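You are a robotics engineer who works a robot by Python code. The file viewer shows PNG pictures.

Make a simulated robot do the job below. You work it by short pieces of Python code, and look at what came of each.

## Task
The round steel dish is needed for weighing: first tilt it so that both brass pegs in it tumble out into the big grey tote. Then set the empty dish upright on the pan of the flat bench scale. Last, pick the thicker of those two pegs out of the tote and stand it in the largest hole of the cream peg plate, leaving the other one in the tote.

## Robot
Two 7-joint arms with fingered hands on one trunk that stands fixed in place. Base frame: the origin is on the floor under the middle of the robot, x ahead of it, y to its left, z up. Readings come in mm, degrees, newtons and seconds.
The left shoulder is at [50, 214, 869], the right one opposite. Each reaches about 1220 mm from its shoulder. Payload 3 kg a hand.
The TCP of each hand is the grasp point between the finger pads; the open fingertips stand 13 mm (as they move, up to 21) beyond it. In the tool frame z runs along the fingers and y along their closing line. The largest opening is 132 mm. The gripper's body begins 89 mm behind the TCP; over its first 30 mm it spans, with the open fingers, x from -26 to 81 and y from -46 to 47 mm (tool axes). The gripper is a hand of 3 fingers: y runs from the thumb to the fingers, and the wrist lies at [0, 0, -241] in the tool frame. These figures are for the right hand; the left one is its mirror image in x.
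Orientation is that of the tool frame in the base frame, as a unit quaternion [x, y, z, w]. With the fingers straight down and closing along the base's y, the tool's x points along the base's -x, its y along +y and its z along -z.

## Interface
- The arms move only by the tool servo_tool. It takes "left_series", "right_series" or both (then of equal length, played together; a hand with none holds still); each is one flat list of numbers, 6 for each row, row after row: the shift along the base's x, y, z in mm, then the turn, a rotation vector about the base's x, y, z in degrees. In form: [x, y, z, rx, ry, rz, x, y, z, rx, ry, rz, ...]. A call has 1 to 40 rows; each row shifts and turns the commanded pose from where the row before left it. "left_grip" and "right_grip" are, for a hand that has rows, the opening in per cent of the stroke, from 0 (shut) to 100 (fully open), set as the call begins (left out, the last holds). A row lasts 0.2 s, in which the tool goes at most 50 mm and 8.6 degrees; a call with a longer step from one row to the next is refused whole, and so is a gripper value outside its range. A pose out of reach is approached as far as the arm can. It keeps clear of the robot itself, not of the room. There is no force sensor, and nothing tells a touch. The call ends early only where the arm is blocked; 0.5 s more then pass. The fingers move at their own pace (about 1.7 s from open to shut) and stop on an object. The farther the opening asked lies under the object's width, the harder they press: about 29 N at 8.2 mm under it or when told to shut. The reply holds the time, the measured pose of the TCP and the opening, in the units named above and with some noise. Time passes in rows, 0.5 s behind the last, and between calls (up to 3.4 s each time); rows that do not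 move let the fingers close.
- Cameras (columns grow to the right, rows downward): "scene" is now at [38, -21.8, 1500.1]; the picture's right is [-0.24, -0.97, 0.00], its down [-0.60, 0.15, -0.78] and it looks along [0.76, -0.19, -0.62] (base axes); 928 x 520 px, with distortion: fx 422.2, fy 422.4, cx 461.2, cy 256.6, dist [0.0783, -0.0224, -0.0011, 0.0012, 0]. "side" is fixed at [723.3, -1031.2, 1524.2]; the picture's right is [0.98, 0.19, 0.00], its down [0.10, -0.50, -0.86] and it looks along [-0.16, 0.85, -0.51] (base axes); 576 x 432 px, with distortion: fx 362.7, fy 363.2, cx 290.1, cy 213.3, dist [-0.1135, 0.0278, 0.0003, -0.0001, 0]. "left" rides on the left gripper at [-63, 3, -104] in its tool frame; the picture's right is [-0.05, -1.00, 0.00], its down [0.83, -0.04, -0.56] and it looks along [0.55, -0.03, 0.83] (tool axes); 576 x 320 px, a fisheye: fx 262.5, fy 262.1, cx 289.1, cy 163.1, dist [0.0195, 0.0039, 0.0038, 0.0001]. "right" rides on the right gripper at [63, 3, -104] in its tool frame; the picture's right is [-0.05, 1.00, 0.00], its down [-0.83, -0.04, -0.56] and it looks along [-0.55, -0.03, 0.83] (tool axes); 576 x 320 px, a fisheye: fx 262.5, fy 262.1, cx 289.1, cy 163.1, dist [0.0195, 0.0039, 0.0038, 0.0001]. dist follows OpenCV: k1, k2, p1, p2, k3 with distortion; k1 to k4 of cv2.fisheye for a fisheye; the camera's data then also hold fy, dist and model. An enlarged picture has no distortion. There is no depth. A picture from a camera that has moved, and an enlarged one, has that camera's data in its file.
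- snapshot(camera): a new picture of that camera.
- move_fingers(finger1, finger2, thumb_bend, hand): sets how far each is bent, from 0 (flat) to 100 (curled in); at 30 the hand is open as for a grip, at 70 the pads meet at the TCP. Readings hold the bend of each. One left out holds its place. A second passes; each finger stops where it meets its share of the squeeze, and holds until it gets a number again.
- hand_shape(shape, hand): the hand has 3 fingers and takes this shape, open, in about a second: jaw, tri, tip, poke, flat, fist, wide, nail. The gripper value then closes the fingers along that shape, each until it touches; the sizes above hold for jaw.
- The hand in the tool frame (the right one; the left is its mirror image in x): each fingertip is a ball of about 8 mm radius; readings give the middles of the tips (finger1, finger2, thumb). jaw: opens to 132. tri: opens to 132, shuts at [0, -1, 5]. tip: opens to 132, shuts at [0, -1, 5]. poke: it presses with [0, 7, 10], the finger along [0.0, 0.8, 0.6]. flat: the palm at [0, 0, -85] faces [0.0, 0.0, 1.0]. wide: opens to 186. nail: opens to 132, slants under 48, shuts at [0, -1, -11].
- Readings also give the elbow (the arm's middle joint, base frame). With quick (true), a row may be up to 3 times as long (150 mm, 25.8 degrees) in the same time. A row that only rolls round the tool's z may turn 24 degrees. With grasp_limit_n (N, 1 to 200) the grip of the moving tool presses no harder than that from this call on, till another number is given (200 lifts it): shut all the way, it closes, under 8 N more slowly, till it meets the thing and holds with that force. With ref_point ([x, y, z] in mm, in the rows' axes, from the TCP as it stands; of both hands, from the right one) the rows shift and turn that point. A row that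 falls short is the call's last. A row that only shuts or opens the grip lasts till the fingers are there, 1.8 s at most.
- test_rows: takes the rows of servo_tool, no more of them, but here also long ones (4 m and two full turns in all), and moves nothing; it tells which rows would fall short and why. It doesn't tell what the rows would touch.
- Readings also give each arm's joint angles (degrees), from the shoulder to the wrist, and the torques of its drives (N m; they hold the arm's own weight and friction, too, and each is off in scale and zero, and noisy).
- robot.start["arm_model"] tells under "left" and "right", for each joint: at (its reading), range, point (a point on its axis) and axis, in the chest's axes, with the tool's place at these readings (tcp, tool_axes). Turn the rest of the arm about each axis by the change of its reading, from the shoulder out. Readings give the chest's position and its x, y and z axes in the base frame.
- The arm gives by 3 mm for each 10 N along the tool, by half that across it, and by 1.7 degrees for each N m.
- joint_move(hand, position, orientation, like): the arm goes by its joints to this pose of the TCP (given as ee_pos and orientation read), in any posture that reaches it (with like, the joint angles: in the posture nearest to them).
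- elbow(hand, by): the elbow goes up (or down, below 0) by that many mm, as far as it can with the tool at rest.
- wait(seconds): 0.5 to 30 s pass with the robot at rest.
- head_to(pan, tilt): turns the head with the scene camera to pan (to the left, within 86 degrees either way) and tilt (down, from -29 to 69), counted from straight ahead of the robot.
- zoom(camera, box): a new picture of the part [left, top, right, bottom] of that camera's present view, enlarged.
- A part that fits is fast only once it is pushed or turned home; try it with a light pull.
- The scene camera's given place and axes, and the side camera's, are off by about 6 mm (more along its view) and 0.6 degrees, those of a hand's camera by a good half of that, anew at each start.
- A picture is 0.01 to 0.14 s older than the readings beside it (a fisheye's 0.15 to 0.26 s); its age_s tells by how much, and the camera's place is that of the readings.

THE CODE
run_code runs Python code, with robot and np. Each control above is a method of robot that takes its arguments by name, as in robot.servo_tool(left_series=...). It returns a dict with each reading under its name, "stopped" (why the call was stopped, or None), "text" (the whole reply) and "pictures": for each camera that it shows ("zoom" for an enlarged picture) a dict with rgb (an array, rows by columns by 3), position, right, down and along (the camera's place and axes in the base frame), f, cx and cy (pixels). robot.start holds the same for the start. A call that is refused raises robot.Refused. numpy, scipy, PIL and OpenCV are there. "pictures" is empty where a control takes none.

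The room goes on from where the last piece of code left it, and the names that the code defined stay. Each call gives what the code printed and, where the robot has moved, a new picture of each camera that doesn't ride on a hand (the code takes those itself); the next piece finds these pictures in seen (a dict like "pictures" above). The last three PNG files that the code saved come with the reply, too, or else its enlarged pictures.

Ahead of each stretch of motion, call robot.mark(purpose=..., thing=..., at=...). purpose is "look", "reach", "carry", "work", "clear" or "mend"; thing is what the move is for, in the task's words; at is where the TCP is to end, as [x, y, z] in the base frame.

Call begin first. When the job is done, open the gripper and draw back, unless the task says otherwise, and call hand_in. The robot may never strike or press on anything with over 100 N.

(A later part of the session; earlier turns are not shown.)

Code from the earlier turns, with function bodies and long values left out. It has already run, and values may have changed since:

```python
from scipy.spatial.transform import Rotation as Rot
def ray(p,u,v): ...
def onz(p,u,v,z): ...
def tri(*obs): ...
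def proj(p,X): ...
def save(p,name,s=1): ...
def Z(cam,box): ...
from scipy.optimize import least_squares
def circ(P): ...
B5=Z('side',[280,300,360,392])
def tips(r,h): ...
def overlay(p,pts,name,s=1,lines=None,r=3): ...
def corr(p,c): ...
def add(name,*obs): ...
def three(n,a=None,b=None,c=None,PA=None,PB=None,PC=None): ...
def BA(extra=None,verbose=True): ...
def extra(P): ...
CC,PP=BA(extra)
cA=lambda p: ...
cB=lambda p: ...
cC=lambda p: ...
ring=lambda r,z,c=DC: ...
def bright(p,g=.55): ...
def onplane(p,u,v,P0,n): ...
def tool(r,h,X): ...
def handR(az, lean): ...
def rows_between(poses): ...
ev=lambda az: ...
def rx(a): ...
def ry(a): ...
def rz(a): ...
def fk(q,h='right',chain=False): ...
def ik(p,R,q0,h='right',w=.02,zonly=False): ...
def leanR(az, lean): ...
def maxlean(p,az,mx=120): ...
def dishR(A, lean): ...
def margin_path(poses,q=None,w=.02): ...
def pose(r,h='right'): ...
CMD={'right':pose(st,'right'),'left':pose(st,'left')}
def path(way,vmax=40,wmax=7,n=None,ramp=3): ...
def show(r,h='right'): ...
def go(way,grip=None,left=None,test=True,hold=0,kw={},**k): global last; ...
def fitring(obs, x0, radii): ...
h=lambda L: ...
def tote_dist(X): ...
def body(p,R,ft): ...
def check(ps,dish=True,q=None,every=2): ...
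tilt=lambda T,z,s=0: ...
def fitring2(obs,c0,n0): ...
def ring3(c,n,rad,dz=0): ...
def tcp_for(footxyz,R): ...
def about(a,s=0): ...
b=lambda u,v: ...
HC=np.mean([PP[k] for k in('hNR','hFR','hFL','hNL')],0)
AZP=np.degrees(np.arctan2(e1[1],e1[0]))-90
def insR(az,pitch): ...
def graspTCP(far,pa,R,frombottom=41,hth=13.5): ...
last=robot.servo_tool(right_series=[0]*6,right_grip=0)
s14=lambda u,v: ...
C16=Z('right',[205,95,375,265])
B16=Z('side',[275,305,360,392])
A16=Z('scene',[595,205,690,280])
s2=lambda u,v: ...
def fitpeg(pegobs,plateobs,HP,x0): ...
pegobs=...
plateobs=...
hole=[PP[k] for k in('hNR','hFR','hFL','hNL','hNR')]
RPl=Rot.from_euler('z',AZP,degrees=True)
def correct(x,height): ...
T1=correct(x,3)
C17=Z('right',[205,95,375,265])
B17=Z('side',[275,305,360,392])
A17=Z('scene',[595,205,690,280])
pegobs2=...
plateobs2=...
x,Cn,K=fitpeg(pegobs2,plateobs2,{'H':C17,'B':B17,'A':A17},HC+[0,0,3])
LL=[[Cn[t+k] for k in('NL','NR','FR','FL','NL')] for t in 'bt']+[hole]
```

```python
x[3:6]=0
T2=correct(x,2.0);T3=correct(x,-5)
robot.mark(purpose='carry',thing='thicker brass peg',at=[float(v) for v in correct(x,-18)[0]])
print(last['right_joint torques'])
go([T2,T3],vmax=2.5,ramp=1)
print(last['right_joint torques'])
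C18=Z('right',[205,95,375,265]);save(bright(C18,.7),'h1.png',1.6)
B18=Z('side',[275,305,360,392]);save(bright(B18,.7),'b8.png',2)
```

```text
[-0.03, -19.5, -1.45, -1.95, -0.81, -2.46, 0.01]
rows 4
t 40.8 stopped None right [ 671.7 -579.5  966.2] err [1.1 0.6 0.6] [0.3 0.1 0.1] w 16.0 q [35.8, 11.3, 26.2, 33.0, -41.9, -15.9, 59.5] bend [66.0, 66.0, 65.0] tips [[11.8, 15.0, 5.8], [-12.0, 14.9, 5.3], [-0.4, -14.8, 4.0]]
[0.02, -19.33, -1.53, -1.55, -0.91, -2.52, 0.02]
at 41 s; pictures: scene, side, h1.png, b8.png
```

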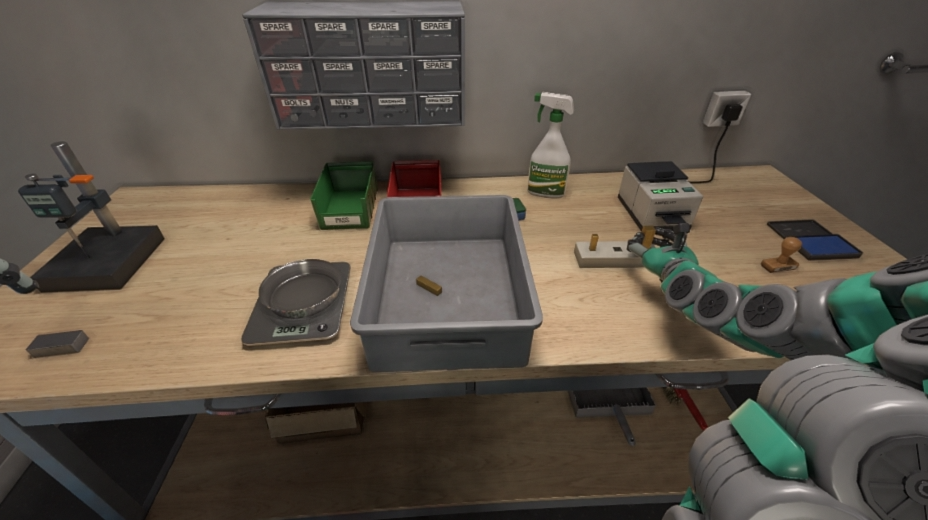

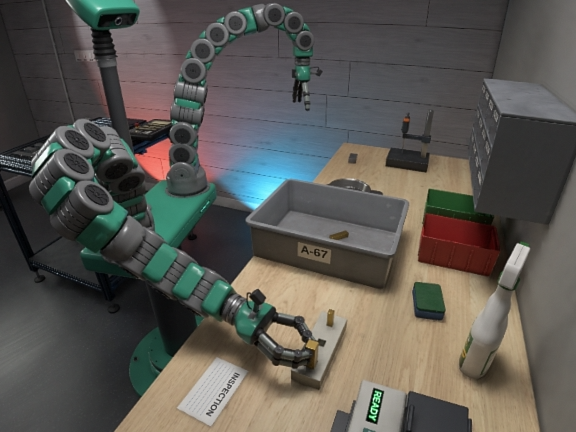

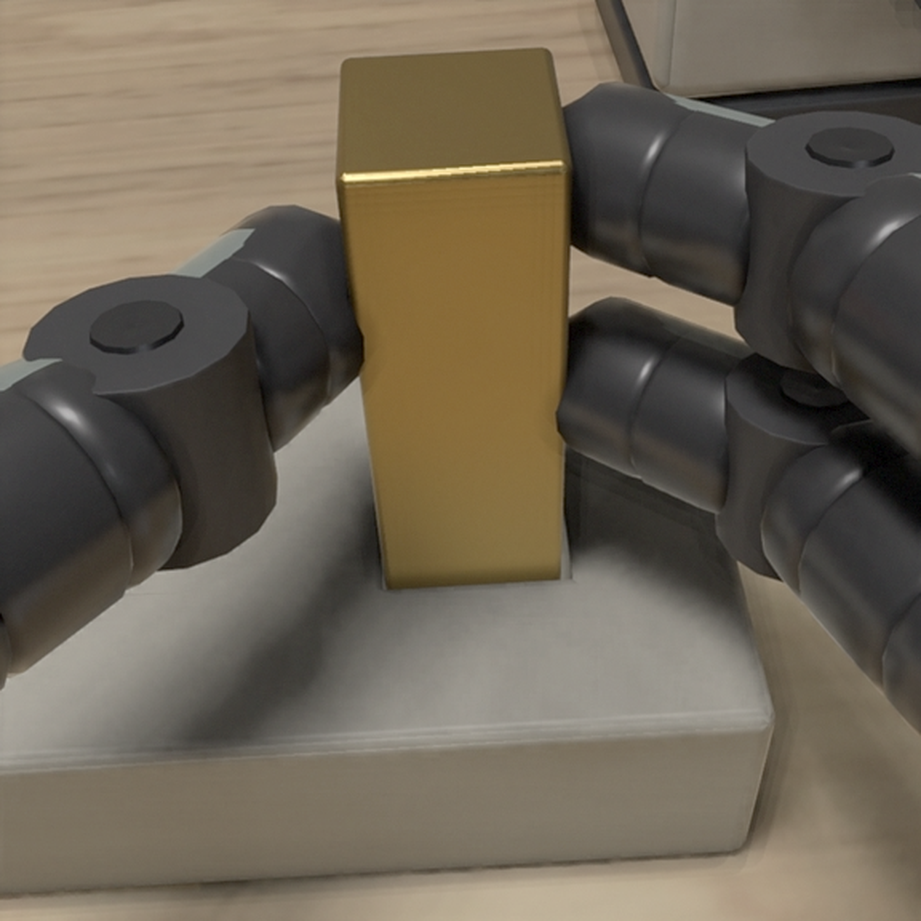

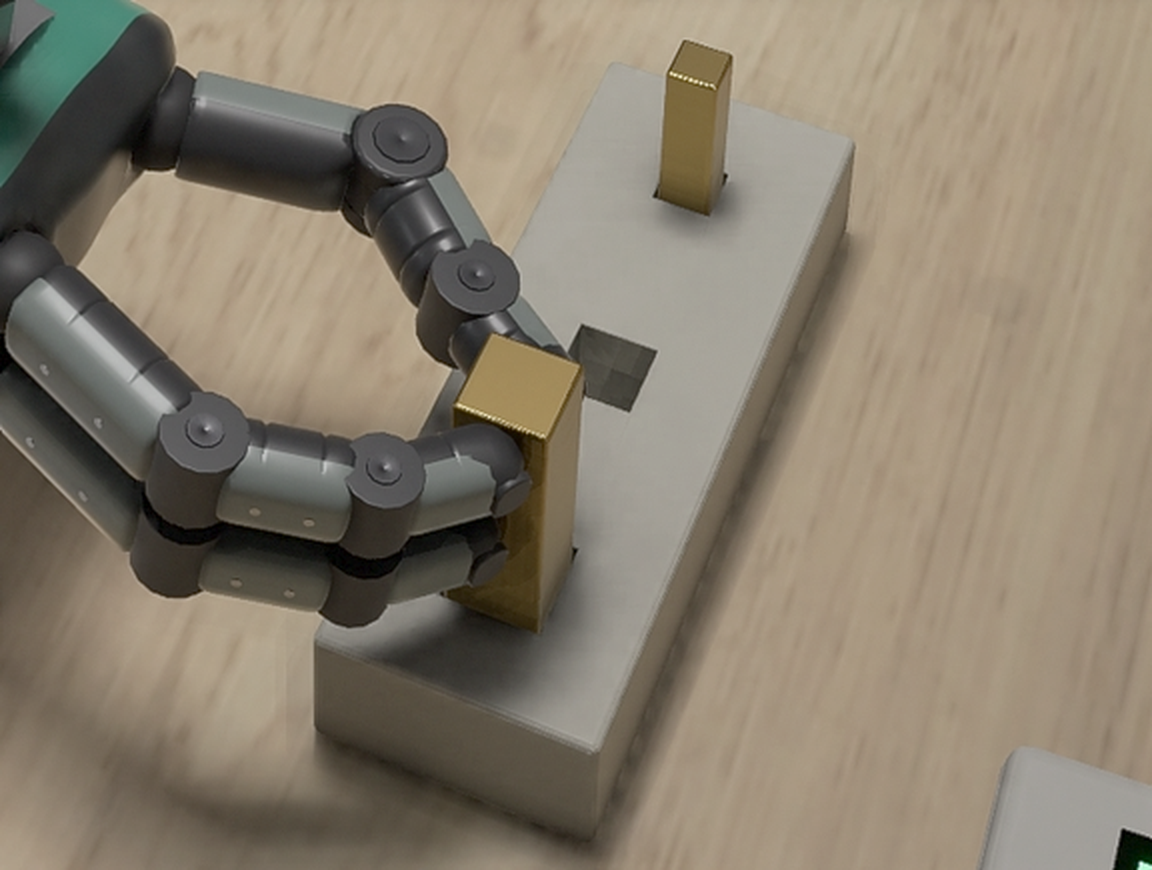

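```python
p0,R0_=CMD['right']
go([(p0+[-.1,-.3,-12.5],R0_)],vmax=4.5,ramp=2)
print(last['right_joint torques'])
if last['stopped'] is None and abs(last['right_ee_pos'][2]-CMD['right'][0][2])<3.5:
    robot.mark(purpose='clear',thing='thicker brass peg',at=[590.,-560.,1050.])
    last=robot.servo_tool(right_series=[0]*6,right_grip=25);show(last)
C18=Z('right',[205,95,375,265]);save(bright(C18,.7),'h1.png',1.6)
B18=Z('side',[275,305,360,392]);save(bright(B18,.7),'b8.png',2)
```

```text
rows 4
t 41.8 stopped None right [ 672.5 -580.4  952.9] err [ 2.   0.  -0.2] [0.3 0.1 0.1] w 16.0 q [36.0, 12.0, 26.2, 33.0, -43.2, -16.4, 59.5] bend [66.0, 66.0, 65.0] tips [[11.8, 15.0, 5.8], [-12.0, 14.9, 5.3], [-0.4, -14.8, 4.0]]
[-0.61, -20.15, -1.45, -1.01, -0.95, -2.59, 0.09]
t 43.3 stopped None right [ 669.6 -581.2  953.5] err [-0.9 -0.8  0.4] [0.3 0.1 0.1] w 46.8 q [36.0, 11.9, 26.2, 33.0, -43.1, -16.4, 59.5] bend [56.0, 56.0, 56.0] tips [[11.7, 30.1, 5.2], [-11.8, 31.4, 5.2], [0.0, -32.5, 4.0]]
at 43 s; pictures: scene, side, h1.png, b8.png
```

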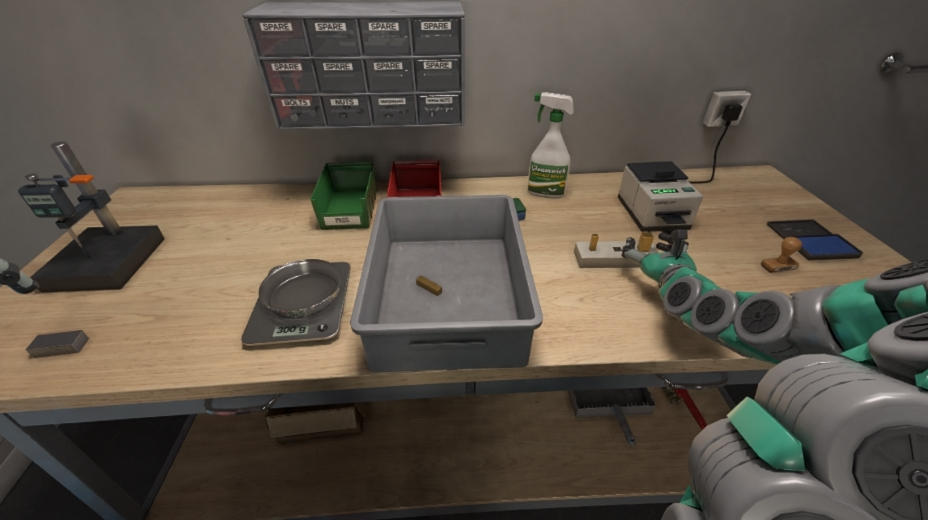

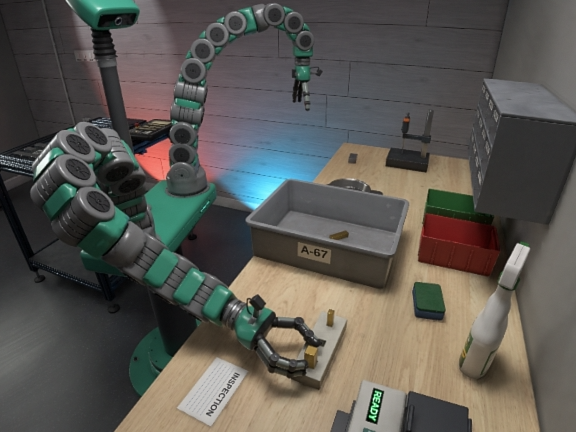

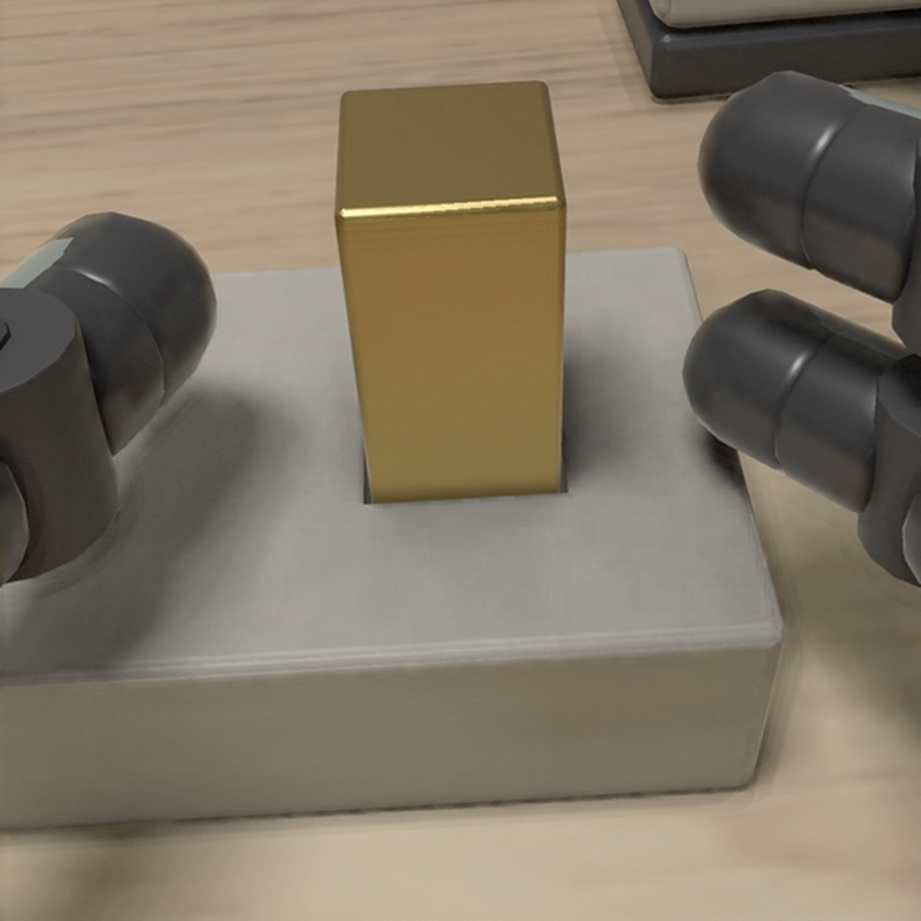

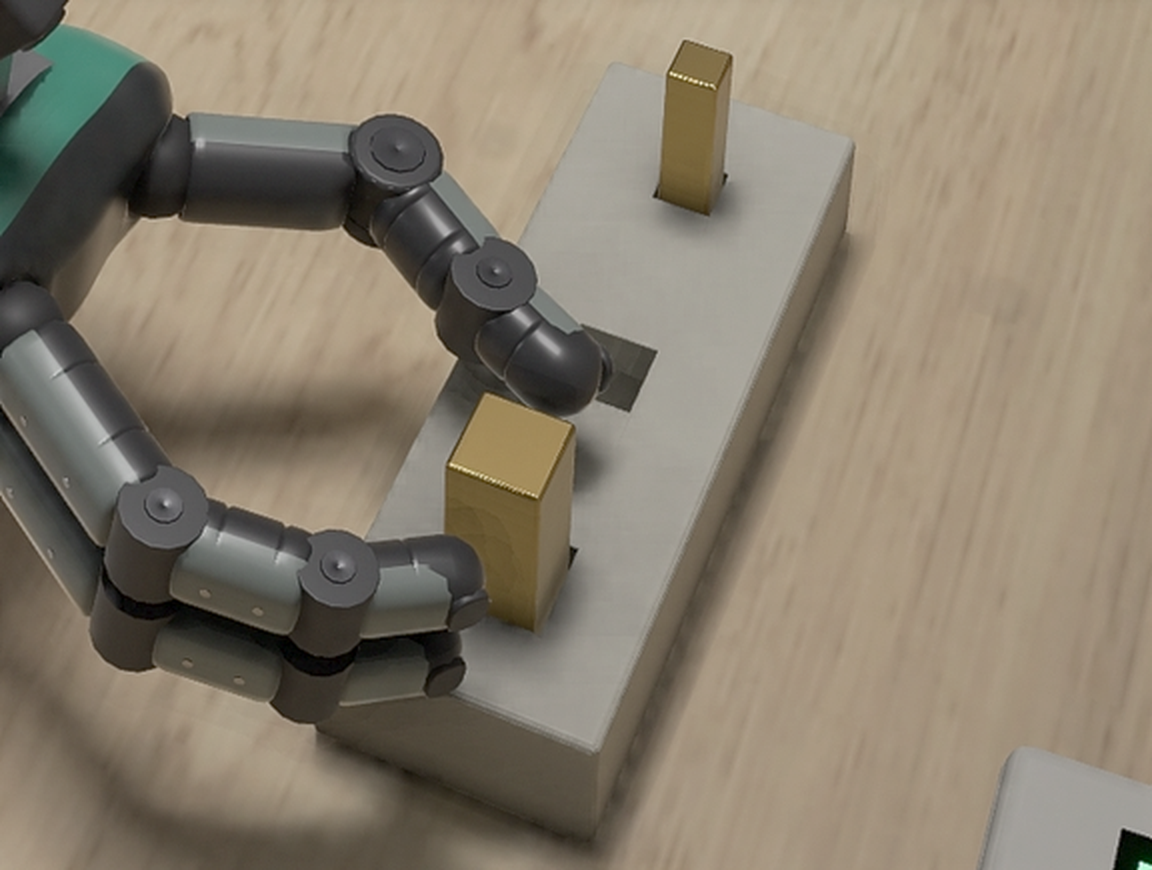

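```python
p0,R0_=CMD['right']
END=np.array([590.,-560.,1080.])
robot.mark(purpose='clear',thing='thicker brass peg',at=[float(v) for v in END])
go([(p0-14*ev(AZP)+[0,0,32],R0_),(END,leanR(AZP-4,-55))],grip=68,vmax=30,ramp=3)
F1=Z('scene',[225,180,690,380]);save(bright(F1,.8),'f1.png')
F2=Z('side',[275,300,365,392]);save(bright(F2,.8),'f2.png',1.6)
F3=Z('scene',[570,225,670,280]);save(bright(F3,.8),'f3.png')
```

```text
rows 8
t 45.4 stopped None right [ 590.6 -558.9 1080. ] err [0.6 1.1 0. ] [ 0.  -0.  -0.3] w 126.5 q [35.7, 2.2, 13.7, 30.7, -10.8, 0.0, 66.9] bend [32.0, 32.0, 32.0] tips [[12.5, 70.9, 6.4], [-12.2, 70.9, 4.5], [-0.2, -72.8, 4.3]]
at 45 s; pictures: scene, side, f1.png, f2.png, f3.png
```

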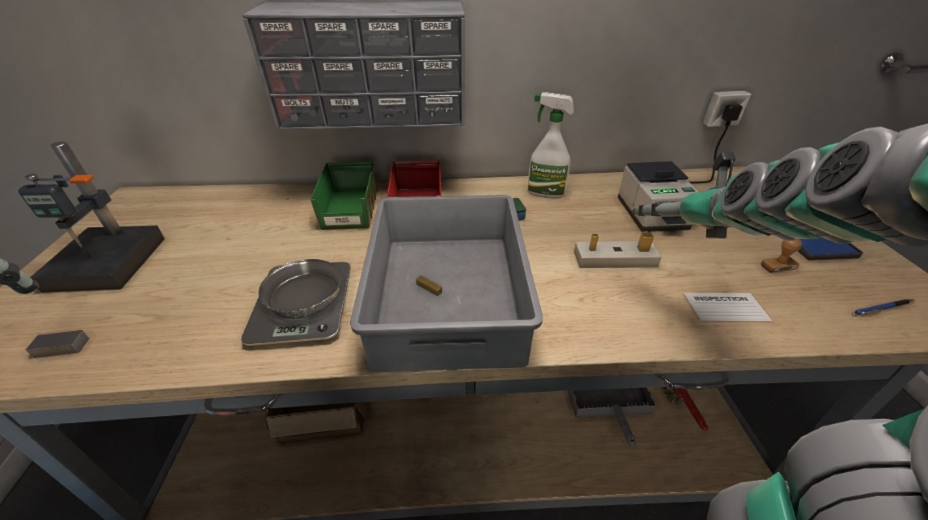

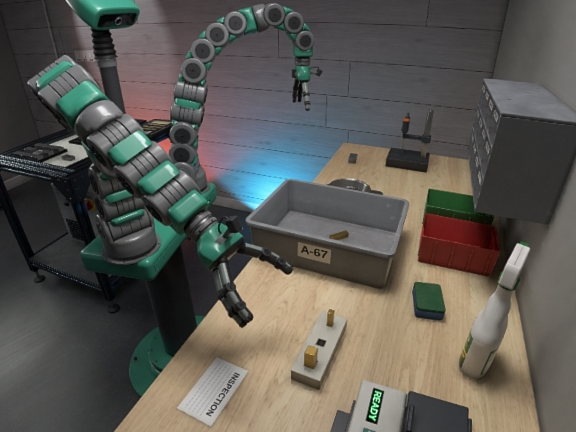

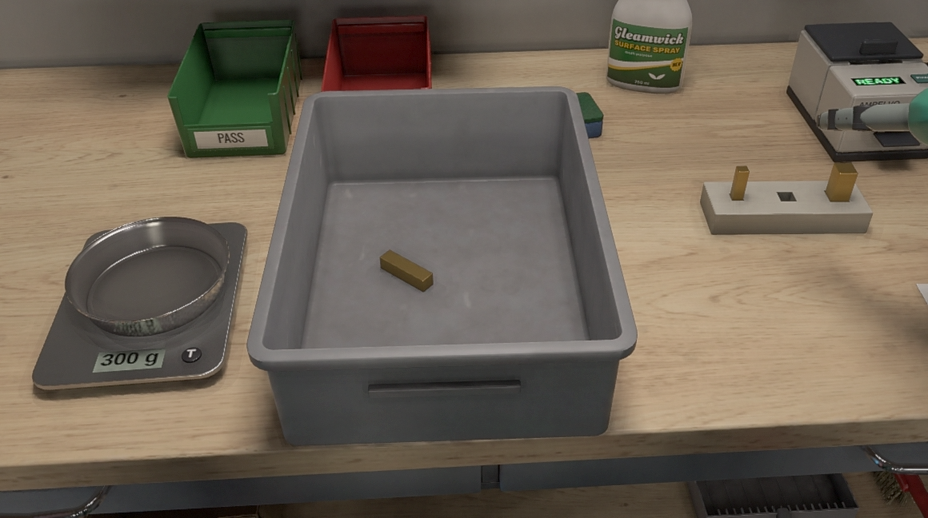

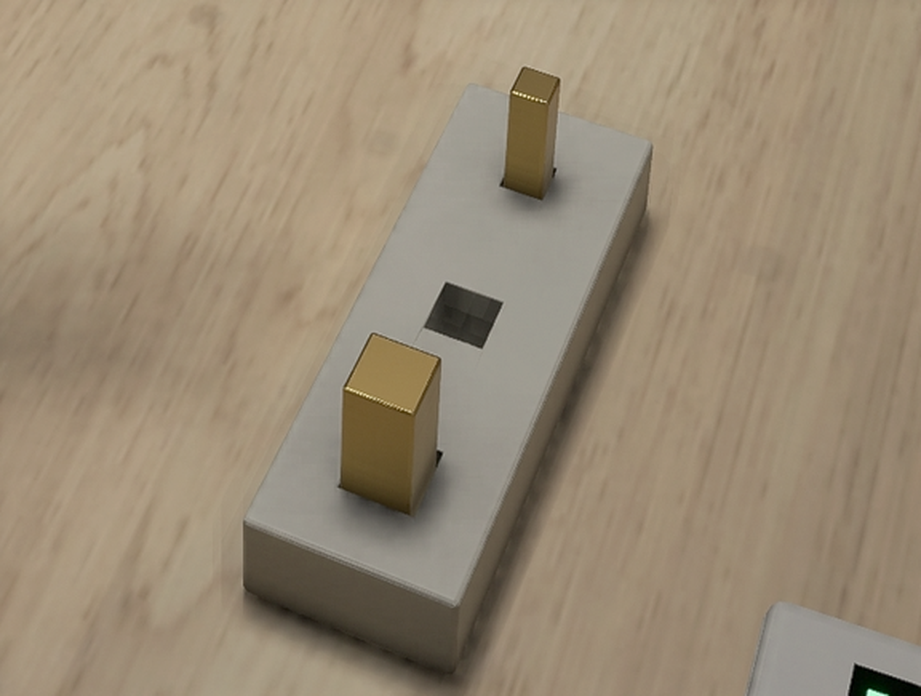

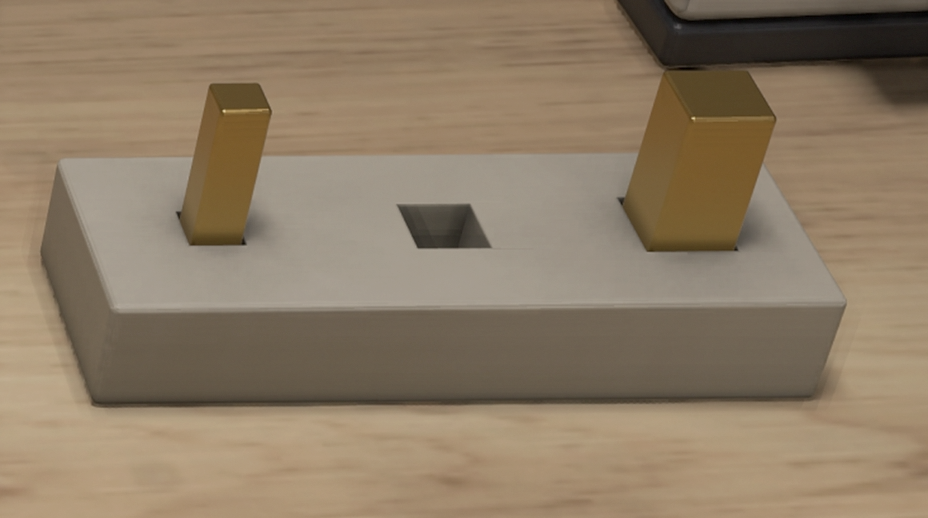

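Request:
hand_in()

```text
Handed in.
```

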